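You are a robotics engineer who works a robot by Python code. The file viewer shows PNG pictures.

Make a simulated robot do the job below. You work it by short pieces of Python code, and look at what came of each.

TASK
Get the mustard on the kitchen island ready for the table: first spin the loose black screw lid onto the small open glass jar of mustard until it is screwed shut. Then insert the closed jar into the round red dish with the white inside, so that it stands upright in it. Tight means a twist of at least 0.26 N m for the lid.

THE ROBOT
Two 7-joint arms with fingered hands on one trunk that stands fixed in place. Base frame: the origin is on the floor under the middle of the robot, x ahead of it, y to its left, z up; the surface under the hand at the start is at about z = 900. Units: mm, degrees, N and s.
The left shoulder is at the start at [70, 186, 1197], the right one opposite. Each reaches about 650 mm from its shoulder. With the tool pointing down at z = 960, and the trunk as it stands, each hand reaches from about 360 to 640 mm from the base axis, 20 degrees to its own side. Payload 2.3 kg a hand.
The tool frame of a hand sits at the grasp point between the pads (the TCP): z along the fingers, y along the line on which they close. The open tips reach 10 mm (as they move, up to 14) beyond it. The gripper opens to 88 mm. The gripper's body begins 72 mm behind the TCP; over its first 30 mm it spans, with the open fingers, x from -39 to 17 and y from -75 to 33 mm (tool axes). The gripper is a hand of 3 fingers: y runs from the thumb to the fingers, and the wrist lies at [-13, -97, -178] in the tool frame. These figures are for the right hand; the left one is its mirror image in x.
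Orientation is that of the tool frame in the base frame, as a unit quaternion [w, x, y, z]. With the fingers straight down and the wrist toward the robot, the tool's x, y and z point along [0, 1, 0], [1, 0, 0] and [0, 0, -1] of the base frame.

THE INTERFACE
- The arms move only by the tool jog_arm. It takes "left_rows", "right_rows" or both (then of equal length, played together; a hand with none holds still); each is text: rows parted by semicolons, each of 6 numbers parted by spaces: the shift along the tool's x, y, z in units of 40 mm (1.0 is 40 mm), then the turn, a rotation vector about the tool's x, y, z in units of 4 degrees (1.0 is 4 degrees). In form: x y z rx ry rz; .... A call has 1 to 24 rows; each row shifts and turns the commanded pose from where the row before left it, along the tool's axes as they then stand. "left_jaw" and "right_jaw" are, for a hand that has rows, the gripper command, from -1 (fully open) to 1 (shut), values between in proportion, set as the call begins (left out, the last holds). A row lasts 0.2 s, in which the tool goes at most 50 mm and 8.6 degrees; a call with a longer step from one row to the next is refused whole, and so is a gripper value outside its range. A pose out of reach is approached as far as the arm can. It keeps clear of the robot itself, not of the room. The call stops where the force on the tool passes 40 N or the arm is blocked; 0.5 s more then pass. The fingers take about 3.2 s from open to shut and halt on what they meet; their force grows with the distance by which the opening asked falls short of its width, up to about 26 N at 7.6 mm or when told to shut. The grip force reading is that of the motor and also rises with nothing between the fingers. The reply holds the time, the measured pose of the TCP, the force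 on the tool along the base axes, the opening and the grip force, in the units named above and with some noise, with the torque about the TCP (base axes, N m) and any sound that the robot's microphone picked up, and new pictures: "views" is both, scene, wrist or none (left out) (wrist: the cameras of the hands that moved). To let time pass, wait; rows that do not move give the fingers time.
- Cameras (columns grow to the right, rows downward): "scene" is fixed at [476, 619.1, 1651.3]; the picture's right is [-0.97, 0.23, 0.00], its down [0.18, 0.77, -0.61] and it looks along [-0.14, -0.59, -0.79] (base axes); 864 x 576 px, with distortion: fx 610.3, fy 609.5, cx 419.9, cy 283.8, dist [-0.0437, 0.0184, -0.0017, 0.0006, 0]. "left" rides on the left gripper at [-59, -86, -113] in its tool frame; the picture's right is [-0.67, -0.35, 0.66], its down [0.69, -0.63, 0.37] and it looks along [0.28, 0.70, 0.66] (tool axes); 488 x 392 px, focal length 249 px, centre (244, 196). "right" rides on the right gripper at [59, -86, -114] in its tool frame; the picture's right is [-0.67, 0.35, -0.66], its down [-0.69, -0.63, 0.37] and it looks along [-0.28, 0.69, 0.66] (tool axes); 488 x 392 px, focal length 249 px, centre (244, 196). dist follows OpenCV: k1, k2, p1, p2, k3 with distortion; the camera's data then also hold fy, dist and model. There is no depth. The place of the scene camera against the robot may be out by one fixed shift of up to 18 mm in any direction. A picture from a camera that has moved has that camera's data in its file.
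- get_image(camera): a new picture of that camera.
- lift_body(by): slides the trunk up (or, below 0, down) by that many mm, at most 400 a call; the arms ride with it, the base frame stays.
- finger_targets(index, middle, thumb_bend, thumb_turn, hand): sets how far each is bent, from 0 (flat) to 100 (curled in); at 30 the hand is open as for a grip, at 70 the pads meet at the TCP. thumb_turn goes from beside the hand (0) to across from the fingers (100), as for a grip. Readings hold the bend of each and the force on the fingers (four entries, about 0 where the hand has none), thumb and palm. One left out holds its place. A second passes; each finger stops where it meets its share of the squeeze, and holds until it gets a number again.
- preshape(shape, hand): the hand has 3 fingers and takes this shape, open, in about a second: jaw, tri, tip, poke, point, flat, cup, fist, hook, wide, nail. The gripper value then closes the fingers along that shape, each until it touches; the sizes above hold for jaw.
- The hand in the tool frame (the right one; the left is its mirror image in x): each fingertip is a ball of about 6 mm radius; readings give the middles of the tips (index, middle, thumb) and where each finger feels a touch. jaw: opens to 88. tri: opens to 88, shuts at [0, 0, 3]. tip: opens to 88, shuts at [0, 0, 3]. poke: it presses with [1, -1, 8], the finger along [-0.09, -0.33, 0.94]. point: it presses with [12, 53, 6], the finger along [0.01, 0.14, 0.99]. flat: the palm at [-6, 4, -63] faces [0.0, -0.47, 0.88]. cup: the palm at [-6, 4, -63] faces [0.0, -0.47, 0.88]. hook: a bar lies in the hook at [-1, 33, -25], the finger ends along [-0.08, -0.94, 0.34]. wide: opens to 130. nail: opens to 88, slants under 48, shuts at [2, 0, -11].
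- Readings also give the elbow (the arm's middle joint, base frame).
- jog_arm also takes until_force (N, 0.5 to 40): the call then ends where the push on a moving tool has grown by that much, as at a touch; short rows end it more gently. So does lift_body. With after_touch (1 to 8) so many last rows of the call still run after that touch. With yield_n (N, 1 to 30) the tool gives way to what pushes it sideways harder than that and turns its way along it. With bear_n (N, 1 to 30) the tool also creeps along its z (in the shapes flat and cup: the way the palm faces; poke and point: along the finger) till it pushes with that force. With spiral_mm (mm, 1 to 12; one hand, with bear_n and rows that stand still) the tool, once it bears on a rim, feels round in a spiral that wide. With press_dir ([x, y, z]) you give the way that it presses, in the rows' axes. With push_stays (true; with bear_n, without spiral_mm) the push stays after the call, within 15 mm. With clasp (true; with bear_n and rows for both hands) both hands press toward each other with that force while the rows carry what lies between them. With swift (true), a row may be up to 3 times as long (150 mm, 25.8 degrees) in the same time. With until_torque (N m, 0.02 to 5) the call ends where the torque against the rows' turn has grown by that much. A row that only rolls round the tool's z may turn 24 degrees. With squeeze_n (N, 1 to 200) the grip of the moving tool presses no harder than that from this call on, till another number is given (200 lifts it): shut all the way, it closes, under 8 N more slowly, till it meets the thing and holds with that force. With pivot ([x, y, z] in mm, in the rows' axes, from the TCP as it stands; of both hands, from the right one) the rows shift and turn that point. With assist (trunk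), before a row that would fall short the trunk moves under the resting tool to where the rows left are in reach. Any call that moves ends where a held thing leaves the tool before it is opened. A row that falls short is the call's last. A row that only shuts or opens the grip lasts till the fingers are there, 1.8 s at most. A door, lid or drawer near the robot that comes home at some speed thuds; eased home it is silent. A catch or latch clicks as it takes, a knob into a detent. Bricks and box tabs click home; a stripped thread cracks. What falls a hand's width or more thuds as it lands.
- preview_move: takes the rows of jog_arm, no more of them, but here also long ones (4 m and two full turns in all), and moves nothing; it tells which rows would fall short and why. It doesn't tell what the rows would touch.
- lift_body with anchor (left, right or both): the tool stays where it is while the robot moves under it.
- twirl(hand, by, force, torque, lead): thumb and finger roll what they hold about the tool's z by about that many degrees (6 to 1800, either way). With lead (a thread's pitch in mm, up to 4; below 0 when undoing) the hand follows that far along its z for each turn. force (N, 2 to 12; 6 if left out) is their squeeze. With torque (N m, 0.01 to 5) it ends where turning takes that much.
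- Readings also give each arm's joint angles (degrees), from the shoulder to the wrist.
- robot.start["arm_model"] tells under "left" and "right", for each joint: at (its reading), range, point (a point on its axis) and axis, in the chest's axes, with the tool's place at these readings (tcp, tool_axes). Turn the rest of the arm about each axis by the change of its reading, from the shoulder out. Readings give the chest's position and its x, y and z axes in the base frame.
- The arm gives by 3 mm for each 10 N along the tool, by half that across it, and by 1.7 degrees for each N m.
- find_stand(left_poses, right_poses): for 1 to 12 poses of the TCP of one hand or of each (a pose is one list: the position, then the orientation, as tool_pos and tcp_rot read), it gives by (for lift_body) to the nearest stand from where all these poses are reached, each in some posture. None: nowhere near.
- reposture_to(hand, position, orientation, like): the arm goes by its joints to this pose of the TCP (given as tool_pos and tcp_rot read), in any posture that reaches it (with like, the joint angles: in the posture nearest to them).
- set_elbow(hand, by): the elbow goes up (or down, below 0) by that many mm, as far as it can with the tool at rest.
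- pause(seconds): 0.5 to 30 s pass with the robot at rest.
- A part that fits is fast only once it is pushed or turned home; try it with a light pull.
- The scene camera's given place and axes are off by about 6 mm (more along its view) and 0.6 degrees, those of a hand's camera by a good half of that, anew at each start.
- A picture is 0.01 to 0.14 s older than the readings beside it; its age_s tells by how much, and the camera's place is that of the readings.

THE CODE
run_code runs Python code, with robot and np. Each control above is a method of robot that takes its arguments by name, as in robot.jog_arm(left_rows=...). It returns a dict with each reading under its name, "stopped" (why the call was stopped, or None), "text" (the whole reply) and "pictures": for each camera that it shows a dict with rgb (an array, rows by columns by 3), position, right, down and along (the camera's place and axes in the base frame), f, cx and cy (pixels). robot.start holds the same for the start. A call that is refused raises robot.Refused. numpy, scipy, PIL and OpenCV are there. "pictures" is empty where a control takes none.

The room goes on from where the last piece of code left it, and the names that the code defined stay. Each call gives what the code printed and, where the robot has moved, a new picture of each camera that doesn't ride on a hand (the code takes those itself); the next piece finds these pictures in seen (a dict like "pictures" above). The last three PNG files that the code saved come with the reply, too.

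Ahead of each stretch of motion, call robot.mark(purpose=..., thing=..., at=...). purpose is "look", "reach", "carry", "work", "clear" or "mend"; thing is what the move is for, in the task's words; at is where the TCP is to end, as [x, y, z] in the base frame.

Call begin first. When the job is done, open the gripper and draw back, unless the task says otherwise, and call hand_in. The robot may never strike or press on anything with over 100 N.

Request:
begin()

```text
The code runs in /workdir/runs/start0.
time_s: 0.0
left_tool_pos: [317.6, 323.3, 1252.9]
left_tcp_rot: [0.0, 0.707, 0.708, -0.001]
left_contact_force: [0.1, -0.5, 0.1]
left_wrist_torque: [0.0, -0.02, 0.0]
left_grip_width: 87.7
left_grip_force: 0.1
left_shape: jaw
left_bend: [30.0, 30.0, 30.0, 97.0]
left_finger forces: [0.0, 0.0, 0.1, 0.0, 0.1, 0.0]
left_fingertips: [[-4.9, 49.6, 2.5], [8.9, 50.3, 3.3], [0.1, -49.2, 1.2]]
left_joint angles: [156.3, -19.5, -80.5, 101.7, -117.0, 85.6, 101.1]
left_elbow: [163.3, 132.2, 1398.7]
right_tool_pos: [456.1, 17.7, 1187.4]
right_tcp_rot: [0.0, 0.707, 0.707, 0.0]
right_contact_force: [0.1, 0.5, -0.3]
right_wrist_torque: [0.03, -0.01, 0.0]
right_grip_width: 87.5
right_grip_force: 0.1
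right_shape: jaw
right_bend: [30.0, 30.0, 30.0, 97.0]
right_finger forces: [0.1, 0.1, 0.0, 0.0, 0.0, 0.1]
right_fingertips: [[5.4, 48.9, 2.3], [-8.7, 50.0, 2.2], [0.3, -50.3, 0.9]]
right_joint angles: [155.3, -14.5, 31.8, 73.6, -28.6, -49.4, 47.6]
right_elbow: [180.1, -117.8, 1387.6]
trunk travel left (down, up): [-755.0, 85.0]
chest position: [4.6, 2.1, 1198.5]
chest axes: [[1.0, -0.0004, -0.0039], [0.0004, 1.0, -0.0017], [0.0039, 0.0017, 1.0]]
at 0 s; pictures: scene
```

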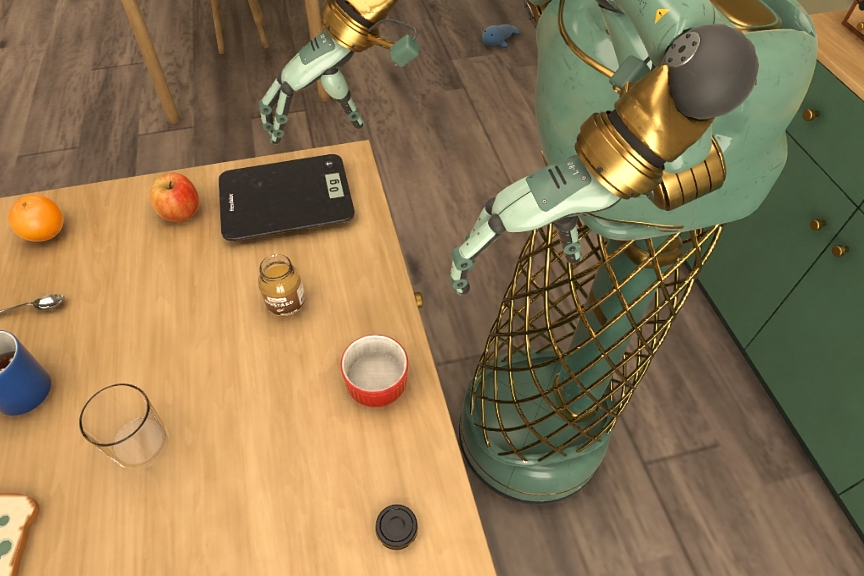

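```python
import numpy as np, cv2, json
from PIL import Image
print(robot.start.keys())
for k,v in robot.start.items():
    if k not in('pictures','text'): print(k, v)
print({k:(v if k!='rgb' else v.shape) for k,v in robot.start['pictures']['scene'].items()})
P={}
for c in ['scene','left','right']:
    r=robot.get_image(camera=c)
    p=r['pictures'][c]; P[c]=p
    print({k:(v if k!='rgb' else v.shape) for k,v in p.items()})
    im=Image.fromarray(p['rgb']); im.resize((im.width*2,im.height*2),Image.LANCZOS).save(f'{c}0.png')
print([m for m in dir(robot) if not m.startswith('_')])
```

```text
dict_keys(['stopped', 'text', 'time_s', 'left_tool_pos', 'left_tcp_rot', 'left_contact_force', 'left_wrist_torque', 'left_grip_width', 'left_grip_force', 'left_shape', 'left_bend', 'left_finger forces', 'left_fingertips', 'left_joint angles', 'left_elbow', 'right_tool_pos', 'right_tcp_rot', 'right_contact_force', 'right_wrist_torque', 'right_grip_width', 'right_grip_force', 'right_shape', 'right_bend', 'right_finger forces', 'right_fingertips', 'right_joint angles', 'right_elbow', 'trunk travel left (down, up)', 'chest position', 'chest axes', 'pictures', 'arm_model'])
stopped None
time_s 0.0
left_tool_pos [317.6, 323.3, 1252.9]
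left_tcp_rot [0.0, 0.707, 0.708, -0.001]
left_contact_force [0.1, -0.5, 0.1]
left_wrist_torque [0.0, -0.02, 0.0]
left_grip_width 87.7
left_grip_force 0.1
left_shape jaw
left_bend [30.0, 30.0, 30.0, 97.0]
left_finger forces [0.0, 0.0, 0.1, 0.0, 0.1, 0.0]
left_fingertips [[-4.9, 49.6, 2.5], [8.9, 50.3, 3.3], [0.1, -49.2, 1.2]]
left_joint angles [156.3, -19.5, -80.5, 101.7, -117.0, 85.6, 101.1]
left_elbow [163.3, 132.2, 1398.7]
right_tool_pos [456.1, 17.7, 1187.4]
right_tcp_rot [0.0, 0.707, 0.707, 0.0]
right_contact_force [0.1, 0.5, -0.3]
right_wrist_torque [0.03, -0.01, 0.0]
right_grip_width 87.5
right_grip_force 0.1
right_shape jaw
right_bend [30.0, 30.0, 30.0, 97.0]
right_finger forces [0.1, 0.1, 0.0, 0.0, 0.0, 0.1]
right_fingertips [[5.4, 48.9, 2.3], [-8.7, 50.0, 2.2], [0.3, -50.3, 0.9]]
right_joint angles [155.3, -14.5, 31.8, 73.6, -28.6, -49.4, 47.6]
right_elbow [180.1, -117.8, 1387.6]
trunk travel left (down, up) [-755.0, 85.0]
chest position [4.6, 2.1, 1198.5]
chest axes [[1.0, -0.0004, -0.0039], [0.0004, 1.0, -0.0017], [0.0039, 0.0017, 1.0]]
arm_model {'left': {'at': [156.32, -19.49, -80.5, 101.71, -117.03, 85.55, 101.12], 'range': [[-66.0, 170.0], [-23.0, 147.0], [-147.0, 147.0], [2.0, 144.0], [-164.0, 164.0], [-115.0, 115.0], [-172.0, 172.0]], 'point': [[65.4, 130.1, 0.2], [65.4, 183.9, 0.3], [91.1, 160.9, 59.6], [157.7, 128.6, 203.5], [181.0, 191.5, 228.0], [209.8, 331.9, 236.3], [243.2, 332.0, 192.6]], 'axis': [[0.0, -1.0, -0.0017], [-0.9174, -0.0007, 0.398], [-0.3752, 0.3352, -0.8642], [-0.8829, 0.1548, 0.4433], [-0.2003, -0.978, -0.0575], [-0.7795, 0.1947, -0.5954], [-0.6072, -0.0016, 0.7945]], 'slides': [False, False, False, False, False, False, False], 'tcp': [307.9, 319.6, 59.1], 'tool_axes': [[0.0005, 1.0, 0.0024], [1.0, -0.0005, 0.0068], [0.0068, 0.0024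, -1.0]]}, 'right': {'at': [155.27, -14.54, 31.82, 73.64, -28.62, -49.41, 47.58], 'range': [[-66.0, 170.0], [-23.0, 147.0], [-147.0, 147.0], [2.0, 144.0], [-164.0, 164.0], [-115.0, 115.0], [-172.0, 172.0]], 'point': [[65.4, -134.3, -0.3], [65.4, -188.0, -0.4], [92.9, -170.9, 60.1], [173.8, -119.2, 190.4], [232.2, -79.1, 199.1], [347.4, 1.5, 169.7], [380.8, 1.6, 126.0]], 'axis': [[0.0, -1.0, -0.0017], [0.9099, 0.0007, -0.4149], [0.4016, 0.2494, 0.8812], [-0.5682, 0.8224, 0.0261], [0.8023, 0.5608, -0.2047], [0.5865, -0.6763, 0.4457], [0.6067, 0.0021, -0.795]], 'slides': [False, False, False, False, False, False, False], 'tcp': [445.4, 14.6, -7.5], 'tool_axes': [[0.0005, 1.0, 0.0031], [1.0, -0.0006, 0.0061], [0.0061, 0.0031, -1.0]]}}
{'position': array([ 476. ,  619.1, 1651.3]), 'right': array([-0.9727,  0.2321,  0.    ]), 'down': array([ 0.1839,  0.7706, -0.6102]), 'along': array([-0.1416, -0.5936, -0.7922]), 'f': 610.3, 'cx': 419.9, 'cy': 283.8, 'fy': 609.5, 'dist': array([-0.0437,  0.0184, -0.0017,  0.0006,  0.    ]), 'model': 'radial', 'age_s': 0.024, 'rgb': (576, 864, 3)}
{'position': array([ 476. ,  619.1, 1651.3]), 'right': array([-0.9727,  0.2321,  0.    ]), 'down': array([ 0.1839,  0.7706, -0.6102]), 'along': array([-0.1416, -0.5936, -0.7922]), 'f': 610.3, 'cx': 419.9, 'cy': 283.8, 'fy': 609.5, 'dist': array([-0.0437,  0.0184, -0.0017,  0.0006,  0.    ]), 'model': 'radial', 'age_s': 0.024, 'rgb': (576, 864, 3)}
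{'position': array([ 231.8,  265.1, 1367.2]), 'right': array([-0.3505, -0.6696, -0.6548]), 'down': array([-0.6294,  0.6862, -0.3648]), 'along': array([ 0.6936,  0.2843, -0.6619]), 'f': 248.8, 'cx': 244.0, 'cy': 196.0, 'age_s': 0.04, 'rgb': (392, 488, 3)}
{'position': array([ 369. ,   78.8, 1299.8]), 'right': array([ 0.3509, -0.6696,  0.6545]), 'down': array([-0.6307, -0.6858, -0.3633]), 'along': array([ 0.6922, -0.2854, -0.663 ]), 'f': 248.8, 'cx': 244.0, 'cy': 196.0, 'age_s': 0.043, 'rgb': (392, 488, 3)}
['Refused', 'start']
at 0 s; pictures: scene0.png, left0.png, right0.png
```

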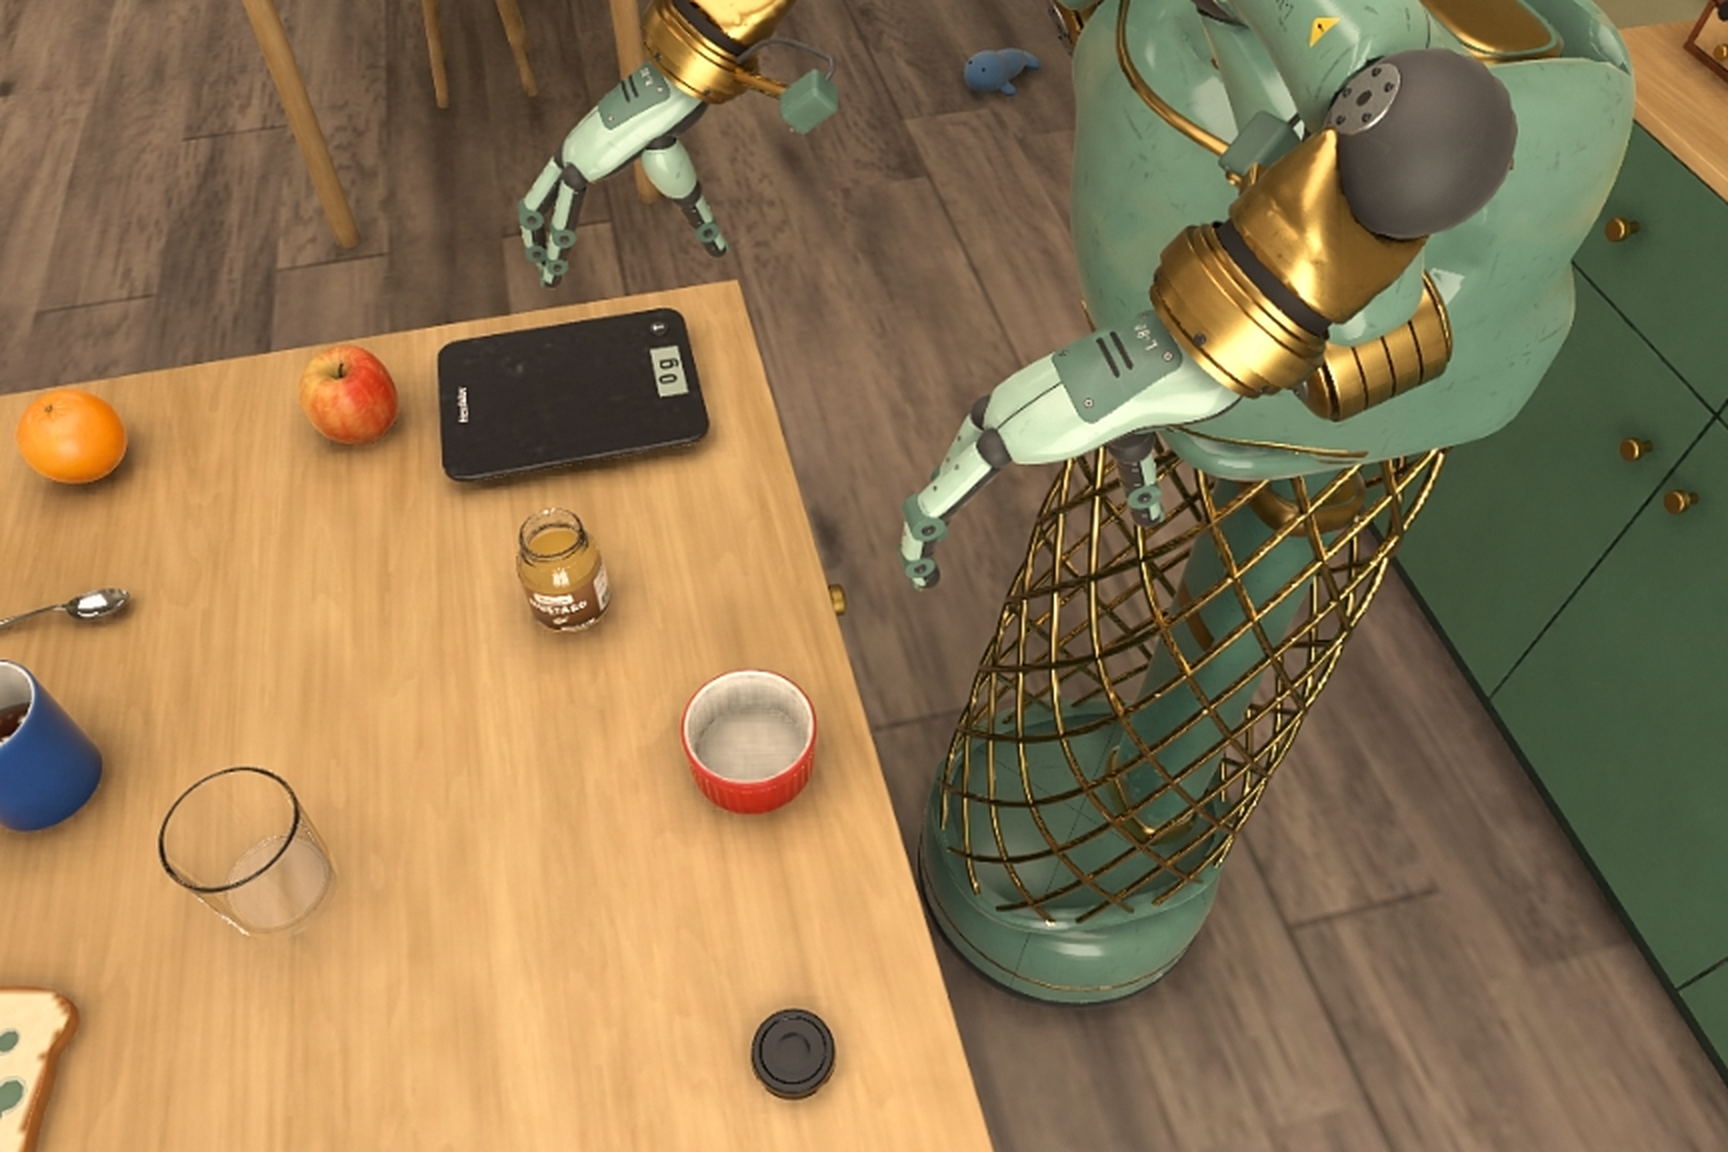

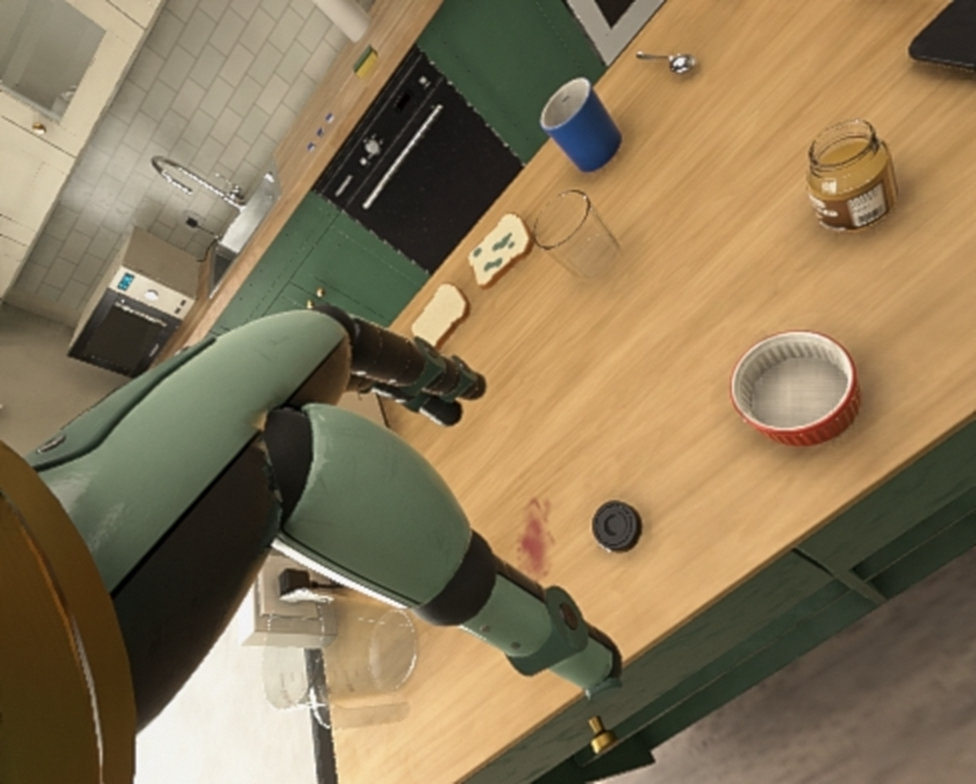

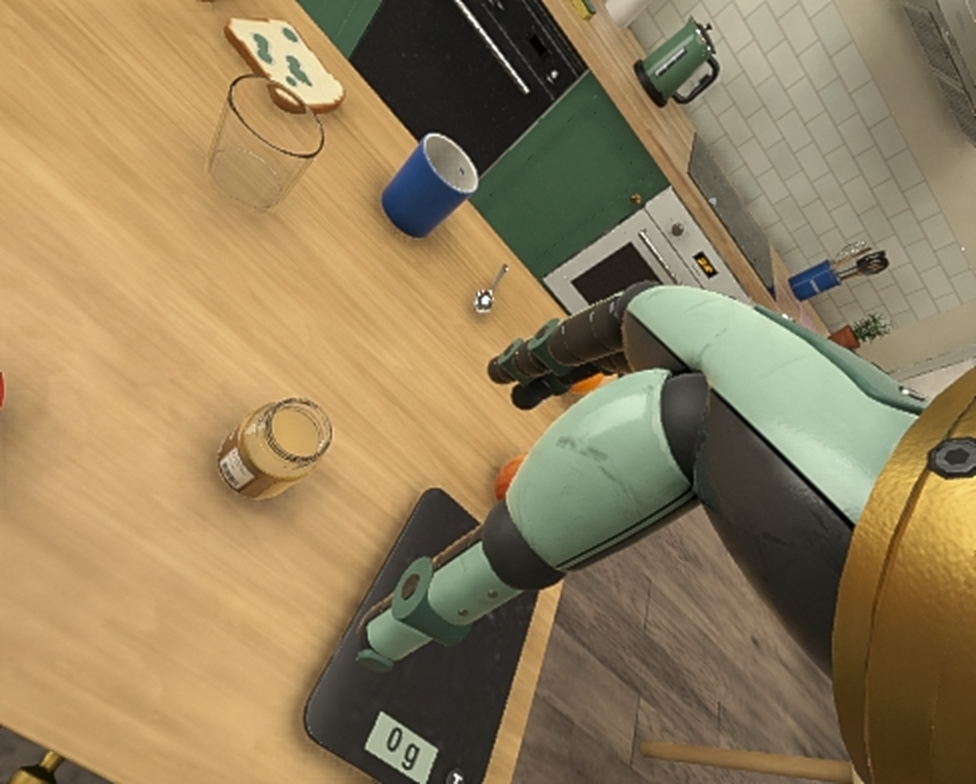

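```python
from scipy.spatial.transform import Rotation as Rot
from scipy.optimize import least_squares
def ray(p,u,v):
    f=p['f']; fy=p.get('fy',f)
    if 'dist' in p:
        K=np.array([[f,0,p['cx']],[0,fy,p['cy']],[0,0,1]])
        x,y=cv2.undistortPoints(np.array([[[u,v]]],float),K,np.array(p['dist']))[0,0]
    else: x,y=(u-p['cx'])/f,(v-p['cy'])/fy
    d=x*np.array(p['right'])+y*np.array(p['down'])+np.array(p['along'])
    return np.array(p['position'],float), d/np.linalg.norm(d)
def onz(p,u,v,z):
    o,d=ray(p,u,v); return o+d*(z-o[2])/d[2]
def proj(p,X):
    X=np.atleast_2d(X)-np.array(p['position'])
    z=X@np.array(p['along']); x=X@np.array(p['right'])/z; y=X@np.array(p['down'])/z
    if 'dist' in p:
        k1,k2,p1,p2,k3=p['dist']; r2=x*x+y*y; s=1+k1*r2+k2*r2*r2+k3*r2**3
        x,y=x*s+2*p1*x*y+p2*(r2+2*x*x), y*s+p1*(r2+2*y*y)+2*p2*x*y
    return np.stack([p['cx']+p['f']*x,p['cy']+p.get('fy',p['f'])*y],1)
def tri(obs):
    A=np.zeros((3,3));b=np.zeros(3)
    for p,u,v in obs:
        o,d=ray(p,u,v);M=np.eye(3)-np.outer(d,d);A+=M;b+=M@o
    X=np.linalg.solve(A,b)
    return X,[round(float(np.linalg.norm(np.cross(X-ray(p,u,v)[0],ray(p,u,v)[1]))),1) for p,u,v in obs]
def crop(p,u,v,h,s=10,curves=[],grid=10):
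    u0,v0=int(round(u-h)),int(round(v-h))
    im=Image.fromarray(p['rgb']).crop((u0,v0,u0+2*h,v0+2*h)).resize((2*h*s,2*h*s),Image.BICUBIC)
    a=np.array(im)
    if grid:
        for g in range((u0//grid+1)*grid,u0+2*h,grid):
            x=int((g-u0+.5)*s); cv2.line(a,(x,0),(x,8),(0,255,255),1); cv2.putText(a,str(g),(x-12,20),0,.4,(0,255,255),1)
        for g in range((v0//grid+1)*grid,v0+2*h,grid):
            y=int((g-v0+.5)*s); cv2.line(a,(0,y),(8,y),(0,255,255),1); cv2.putText(a,str(g),(10,y+4),0,.4,(0,255,255),1)
    for c,col in curves:
        q=(proj(p,c)-[u0,v0]+.5)*s
        for x,y in q: 
            if abs(x)<1e4 and abs(y)<1e4: cv2.circle(a,(int(x),int(y)),1,col,-1)
    return a
def circ(x,y,z,r,n=60):
    t=np.linspace(0,2*np.pi,n,endpoint=False); return np.stack([x+r*np.cos(t),y+r*np.sin(t),z+0*t],1)
def save(name,*ims): Image.fromarray(np.hstack(ims)).save(name)
save('a.png',crop(P['scene'],281,285,40,8),crop(P['left'],425,88,40,8),crop(P['right'],137,224,40,8))
save('b.png',crop(P['scene'],396,527,32,10),crop(P['left'],308,263,20,16))
save('c.png',crop(P['scene'],375,370,45,8),crop(P['left'],398,193,45,8))
print(tri([(P['scene'],276,267),(P['left'],421.5,73),(P['right'],149.5,215)]))
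print(tri([(P['scene'],396.5,525),(P['left'],308.3,263)]))
print(tri([(P['scene'],374.5,363.5),(P['left'],396.5,190.5)]))
```

```text
(array([543.43825268,  47.19847971, 981.82013587]), [6.3, 4.0, 3.6])
(array([450.75332782, 409.63812707, 905.58623981]), [4.3, 4.3])
(array([436.63808669, 204.21548408, 935.33211189]), [4.1, 4.1])
at 0 s; pictures: a.png, b.png, c.png
```

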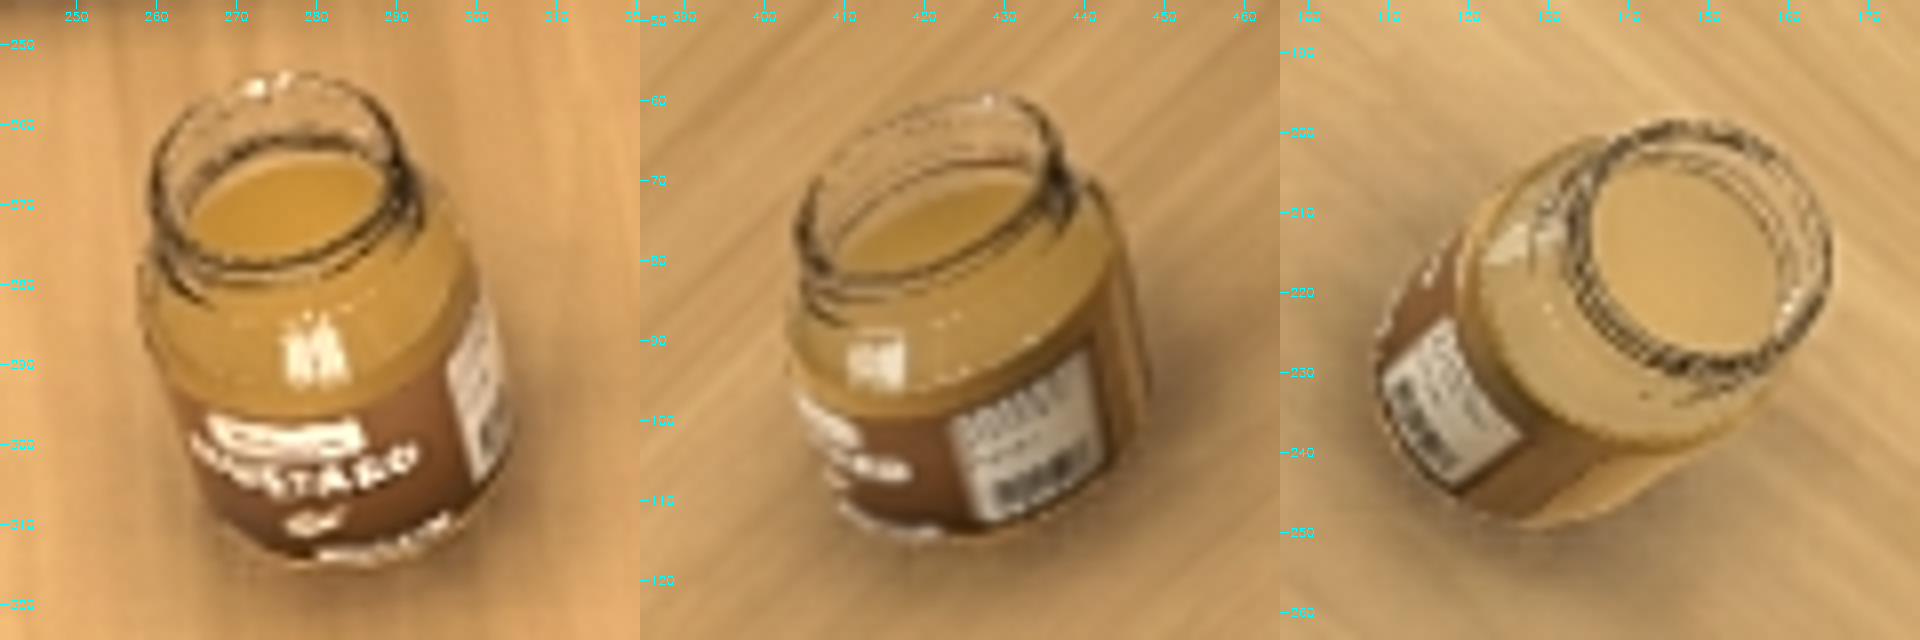

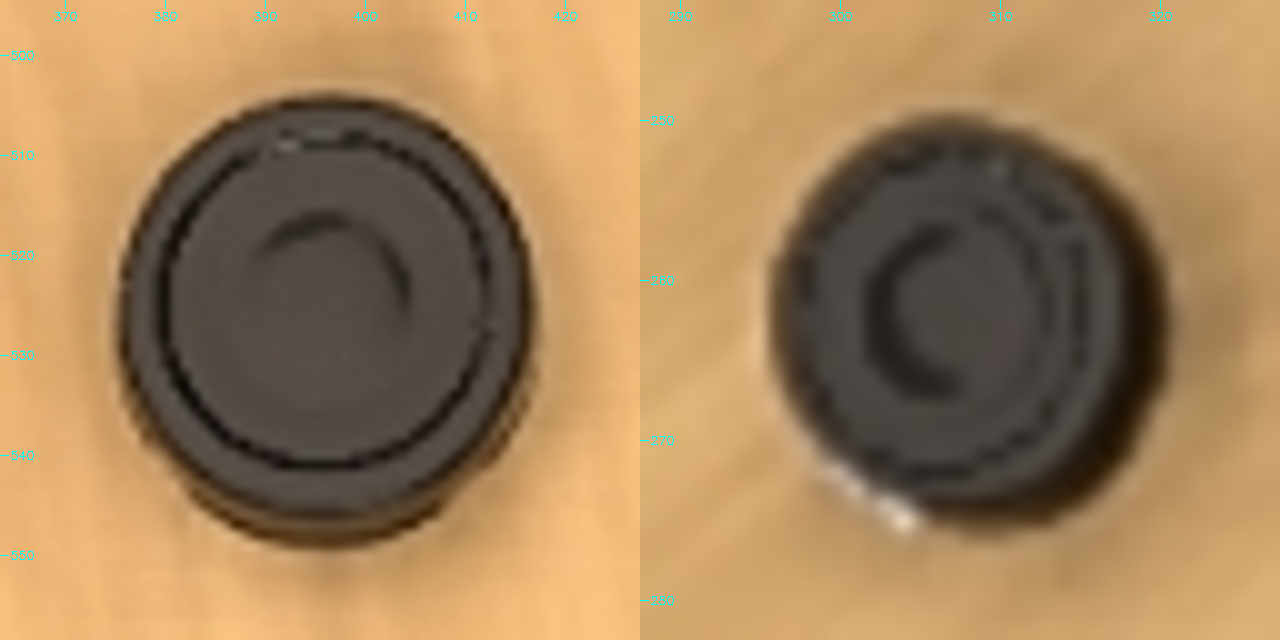

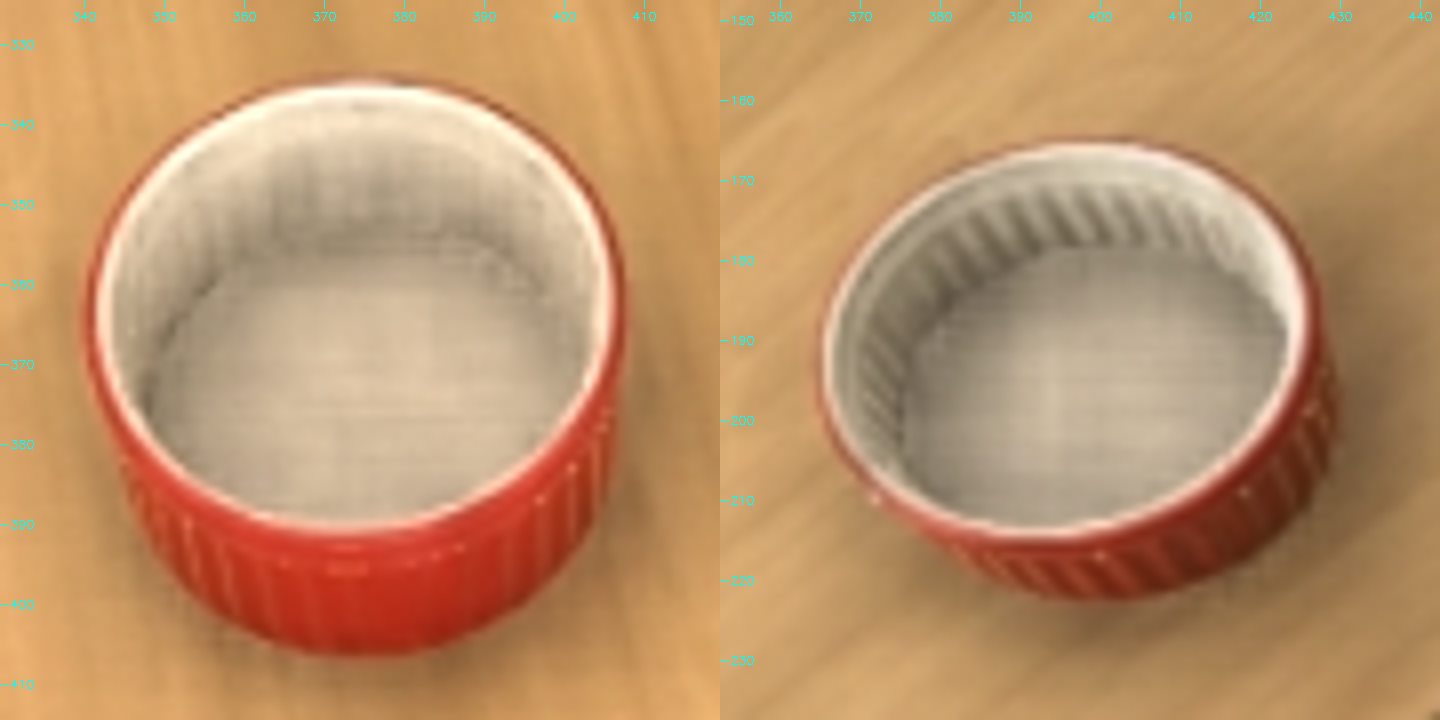

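```python
S=robot.start
def Rq(q): return Rot.from_quat([q[1],q[2],q[3],q[0]]).as_matrix()
def qR(R):
    q=Rot.from_matrix(R).as_quat(); return [float(q[3]),float(q[0]),float(q[1]),float(q[2])]
def pose(S,h): return np.array(S[h+'_tool_pos'],float),Rq(S[h+'_tcp_rot'])
def tips(S,h):
    p,R=pose(S,h); return p+np.array(S[h+'_fingertips'])@R.T
def ball(p,X,r=6,n=24):
    d=X-np.array(p['position']); d/=np.linalg.norm(d); a=np.cross(d,[0,0,1.]);a/=np.linalg.norm(a);b=np.cross(d,a)
    t=np.linspace(0,2*np.pi,n,endpoint=False)[:,None]; return X+r*(np.cos(t)*a+np.sin(t)*b)
def tipc(p,S,h): return [(ball(p,X),(255,0,0)) for X in tips(S,h)]
sc=P['scene']
save('a.png',crop(sc,312,110,60,7,tipc(sc,S,'right')),crop(sc,520,265,70,6,tipc(sc,S,'left')))
save('b.png',crop(P['left'],262,265,90,5,tipc(P['left'],S,'left')),crop(P['right'],226,258,90,5,tipc(P['right'],S,'right')))
save('c.png',crop(sc,122,425,50,6),crop(P['left'],288,115,30,10),crop(P['right'],133,70,50,6))
```

```text
at 0 s; pictures: a.png, b.png, c.png
```

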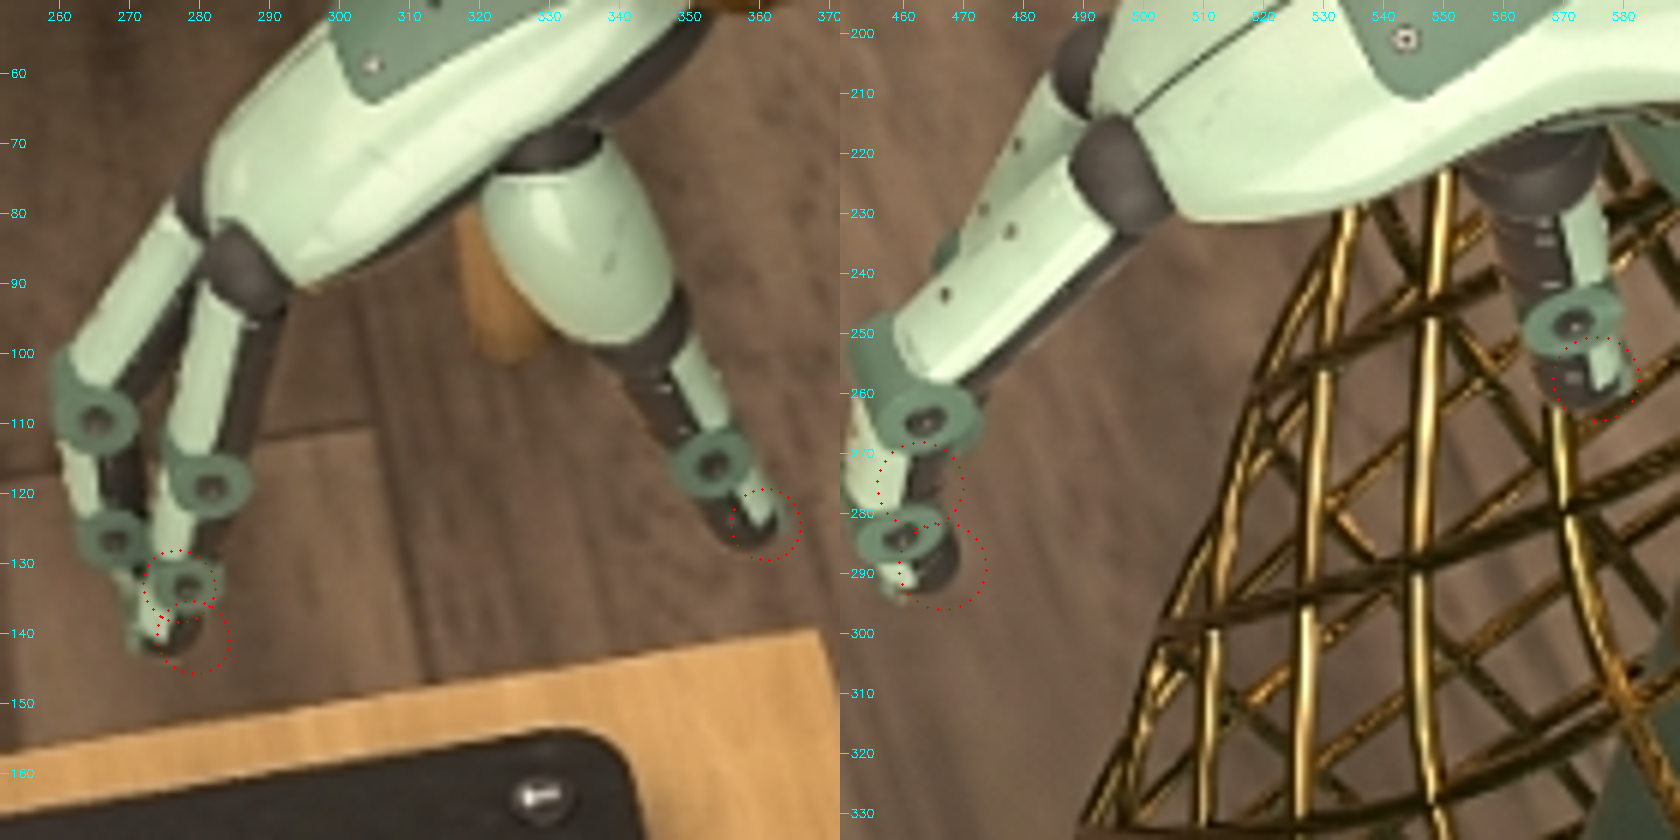

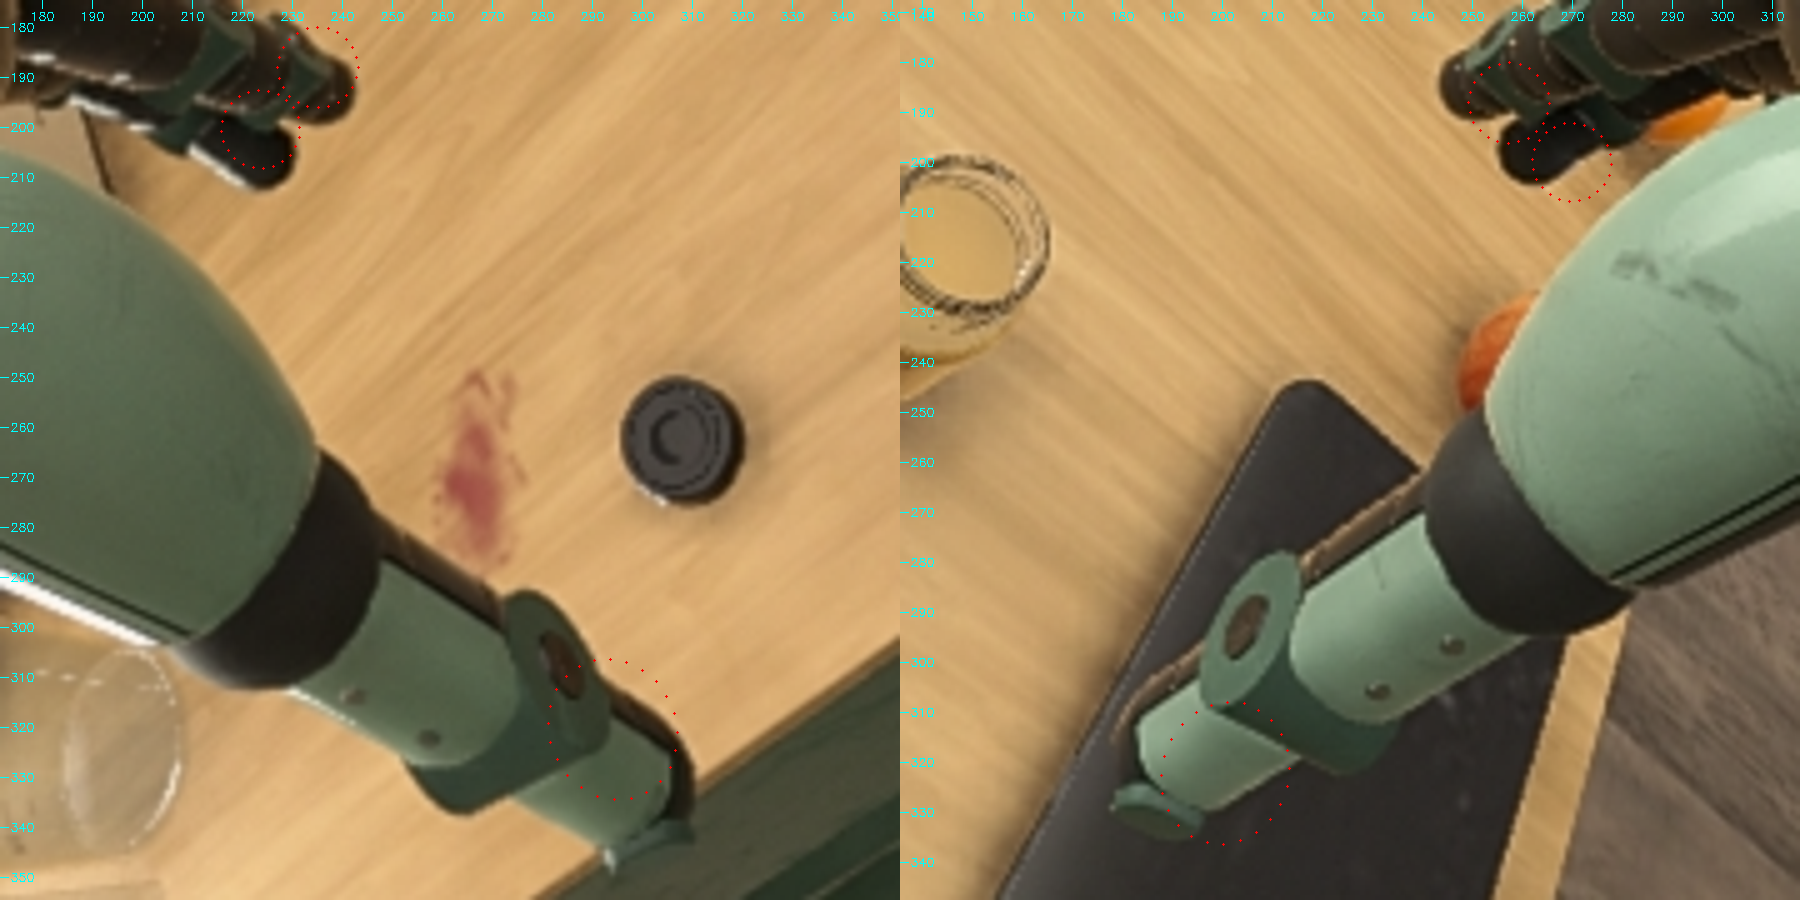

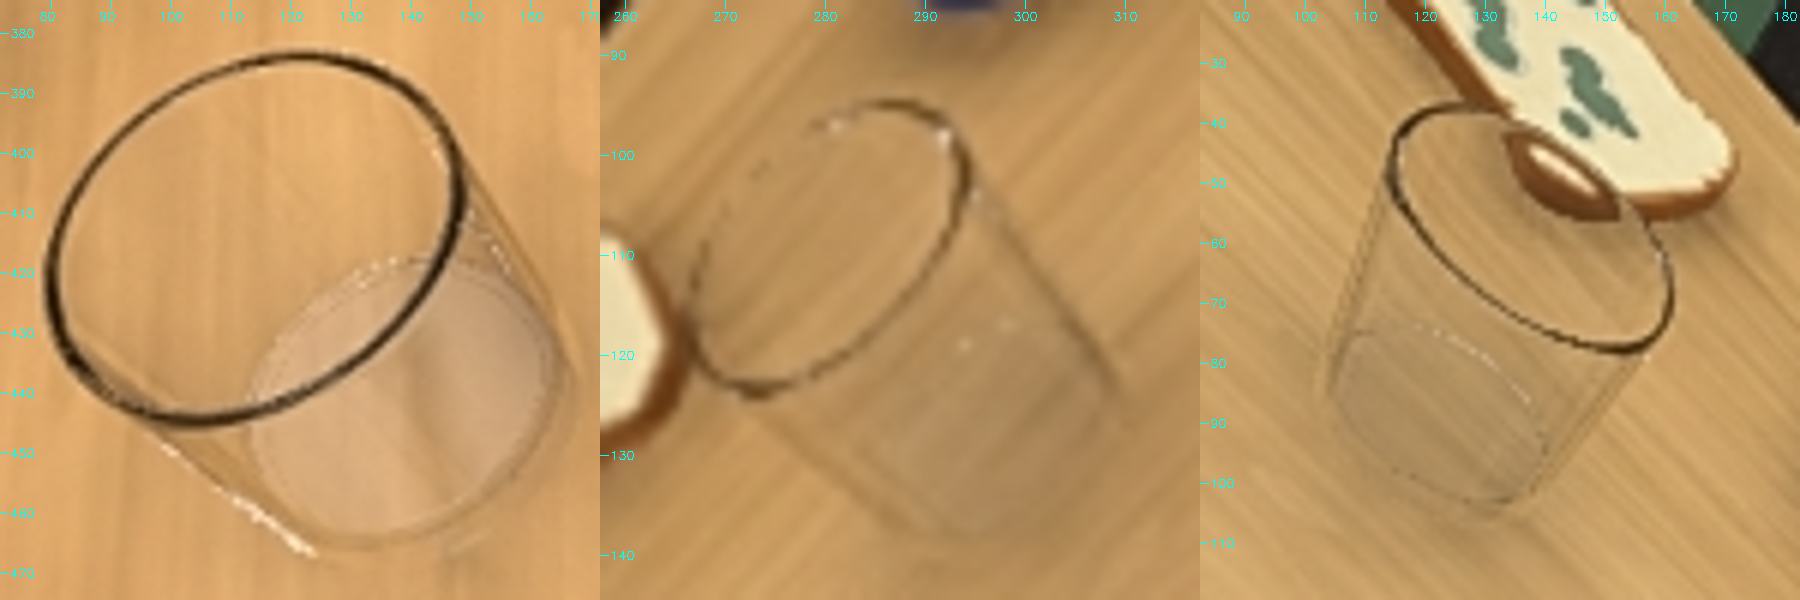

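```python
def px(pts,u0,v0,s,off=0): 
    a=np.array(pts,float); return np.stack([u0+(a[:,0]-off)/s-.5, v0+a[:,1]/s-.5],1)
OBS=[ # (cam, pic, circle, pts)
('scene',P['scene'],'jar',px([(155,195),(165,140),(200,100),(285,73),(350,92),(390,140),(395,180),(360,228),(300,260),(250,267),(200,258),(168,232)],241,245,8)),
('left',P['left'],'jar',px([(802,240),(815,185),(860,135),(930,100),(985,93),(1035,115),(1055,165),(1030,215),(960,260),(880,280),(825,272)],385,48,8,640)),
('right',P['right'],'jar',px([(1680,123),(1750,142),(1805,195),(1828,260),(1805,330),(1740,368),(1680,362),(1615,320),(1578,250),(1585,180),(1625,137)],97,184,8,1280)),
('scene',P['scene'],'lid',px([(325,94),(440,125),(515,215),(533,305),(505,415),(420,495),(325,517),(220,487),(145,410),(120,310),(145,200),(220,120)],364,495,10)),
('left',P['left'],'lid',px([(945,115),(1040,145),(1110,230),(1128,320),(1095,430),(1020,490),(940,503),(850,475),(790,400),(770,310),(795,205),(865,137)],288,243,16,640)),
('scene',P['scene'],'dish',px([(360,80),(480,105),(575,185),(612,300),(580,415),(480,505),(345,535),(220,505),(130,425),(97,315),(135,190),(235,105)],330,325,8)),
('left',P['left'],'dish',px([(1095,143),(1200,165),(1280,225),(1308,305),(1270,415),(1170,505),(1030,540),(920,515),(845,450),(823,375),(860,265),(960,178)],353,148,8,720)),
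('scene',P['scene'],'glass',px([(300,55),(400,85),(458,180),(425,285),(330,380),(200,421),(100,388),(50,280),(85,175),(180,90)],72,375,6)),
('left',P['left'],'glass',px([(890,103),(945,125),(965,175),(940,260),(860,350),(760,392),(705,365),(690,320),(720,220)],258,85,10,600)),
('right',P['right'],'glass',px([(1460,106),(1410,122),(1392,165),(1420,230),(1500,305),(1620,350),(1660,330),(1672,290),(1650,235)],83,20,6,1200)),
]
NT={'right':np.array([[5.2,49.3,2.3],[-8.8,50.1,2.8],[0,-49.8,1]])}; NT['left']=NT['right']*[-1,1,1]
def ntips(S,h):
    p,R=pose(S,h); return p+NT[h]@R.T
tl,tr=ntips(S,'left'),ntips(S,'right')
PTS=[('scene',sc,tr[2],(357.9,123.1),1.2),('scene',sc,tr[0],(275.1,138.8),1.2),('scene',sc,tl[2],(573.7,256.2),1.5),('scene',sc,tl[1],(463.2,287.5),1.5),
('left',P['left'],tl[0],(235.5,192.1),1.5),('left',P['left'],tl[1],(223.7,205.1),1.5),('left',P['left'],tl[2],(297.5,330.5),4),
('right',P['right'],tr[0],(250.7,184.3),1.5),('right',P['right'],tr[1],(262.5,197.1),1.5),('right',P['right'],tr[2],(191.5,316.5),4)]
C={'jar':[543,47,980,21],'lid':[451,410,910,24.5],'dish':[437,204,940,43],'glass':[700,280,1000,42]}
CAL={c:np.zeros(6) for c in ['scene','left','right']}
def corr(p,d):
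    A=np.stack([p['right'],p['down'],p['along']],1); U,_,Vt=np.linalg.svd(A); A=U@Vt
    q=dict(p); q['position']=np.array(p['position'])+A@d[:3]
    B=A@Rot.from_rotvec(np.radians(d[3:])).as_matrix(); q['right'],q['down'],q['along']=B.T
    return q
def cres(q,c,pts):
    E=proj(q,circ(*c,n=180)); 
    out=[]
    ctr=E.mean(0)
    for t in pts:
        i=np.argmin(((E-t)**2).sum(1)); tg=E[(i+1)%180]-E[i-1]; n=np.array([tg[1],-tg[0]])/np.linalg.norm(tg)
        if n@(E[i]-ctr)<0:n=-n
        out.append(n@(t-E[i]))
    return np.array(out)
PRI=[] # (circle, idx, value, sigma)
def solve(verbose=True):
    cams=list(CAL); names=list(C)
    x0=np.concatenate([CAL[c] for c in cams]+[C[n] for n in names]).astype(float)
    def un(x): return {c:x[6*i:6*i+6] for i,c in enumerate(cams)},{n:x[18+4*i:22+4*i] for i,n in enumerate(names)}
    def f(x):
        cal,cc=un(x); r=[]
        for c,p,n,pts in OBS: r.append(cres(corr(p,cal[c]),cc[n],pts)/0.8)
        for c,p,X,uv,sg in PTS: r.append((proj(corr(p,cal[c]),X)[0]-uv)/sg)
        r.append(cal['scene']/[9,9,10,.45,.45,.45])
        for c in('left','right'): r.append(cal[c]/[2.2,2.2,3,.3,.3,.3])
        for n,i,v,sg in PRI: r.append([(cc[n][i]-v)/sg])
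        return np.concatenate(r)
    s=least_squares(f,x0,diff_step=None,x_scale='jac'); cal,cc=un(s.x)
    sd=np.sqrt(np.diag(np.linalg.inv(s.jac.T@s.jac))); _,sdc=un(sd)
    CAL.update(cal); C.update(cc)
    if verbose:
        print('cost',s.cost,len(s.fun))
        for c in cal: print(c,cal[c].round(2))
        for n in cc: print(n,cc[n].round(1),sdc[n].round(1))
solve()
Q={c:corr(P[c],CAL[c]) for c in P}
x,y,z,r=C['jar']
cv=[(circ(x,y,z,r),(255,0,0)),(circ(x,y,900,29),(0,0,255)),(circ(x,y,955,29),(0,255,0))]
save('a.png',crop(Q['scene'],281,285,40,8,cv),crop(Q['left'],425,88,40,8,cv),crop(Q['right'],137,224,40,8,cv))
x,y,z,r=C['lid']; cv=[(circ(x,y,z,r),(255,0,0)),(circ(x,y,z-13,r),(0,0,255))]
save('b.png',crop(Q['scene'],396,527,32,10,cv),crop(Q['left'],308,263,20,16,cv))
x,y,z,r=C['dish']; cv=[(circ(x,y,z,r),(255,0,0)),(circ(x,y,900,r-2),(0,0,255))]
save('c.png',crop(Q['scene'],375,370,45,8,cv),crop(Q['left'],398,193,45,8,cv))
for n,uv,z in [('table corner',(369,140),900),('edge',(496,575),900),('scale',(222,241),918),('scale',(356,217),918),('scale',(341,152),918),('scale',(218,171),918),('apple',(175,198),935)]: print(n,onz(Q['scene'],*uv,z).round())
```

```text
cost 16.21773213172463 148
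scene [-0.03 -0.22  2.18 -0.14  0.31 -0.07]
left [-0.62 -3.38  0.36 -0.04  0.1  -0.13]
right [ 3.79  2.2  -0.18  0.    0.39  0.17]
jar [544.1  45.8 986.   21.7] [1.4 1.3 2.4 0.2]
lid [450.7 409.7 912.1  24.4] [1.4 1.5 2.7 0.3]
dish [435.8 207.6 946.7  43. ] [1.2 1.1 2.5 0.3]
glass [750.3 232.3 991.9 -38.9] [2.5 1.3 2.5 0.3]
table corner [ 351. -296.  900.]
edge [351. 488. 900.]
scale [629. -84. 918.]
scale [411. -86. 918.]
scale [ 409. -253.  918.]
scale [ 629. -253.  918.]
apple [ 698. -183.  935.]
at 0 s; pictures: a.png, b.png, c.png
```

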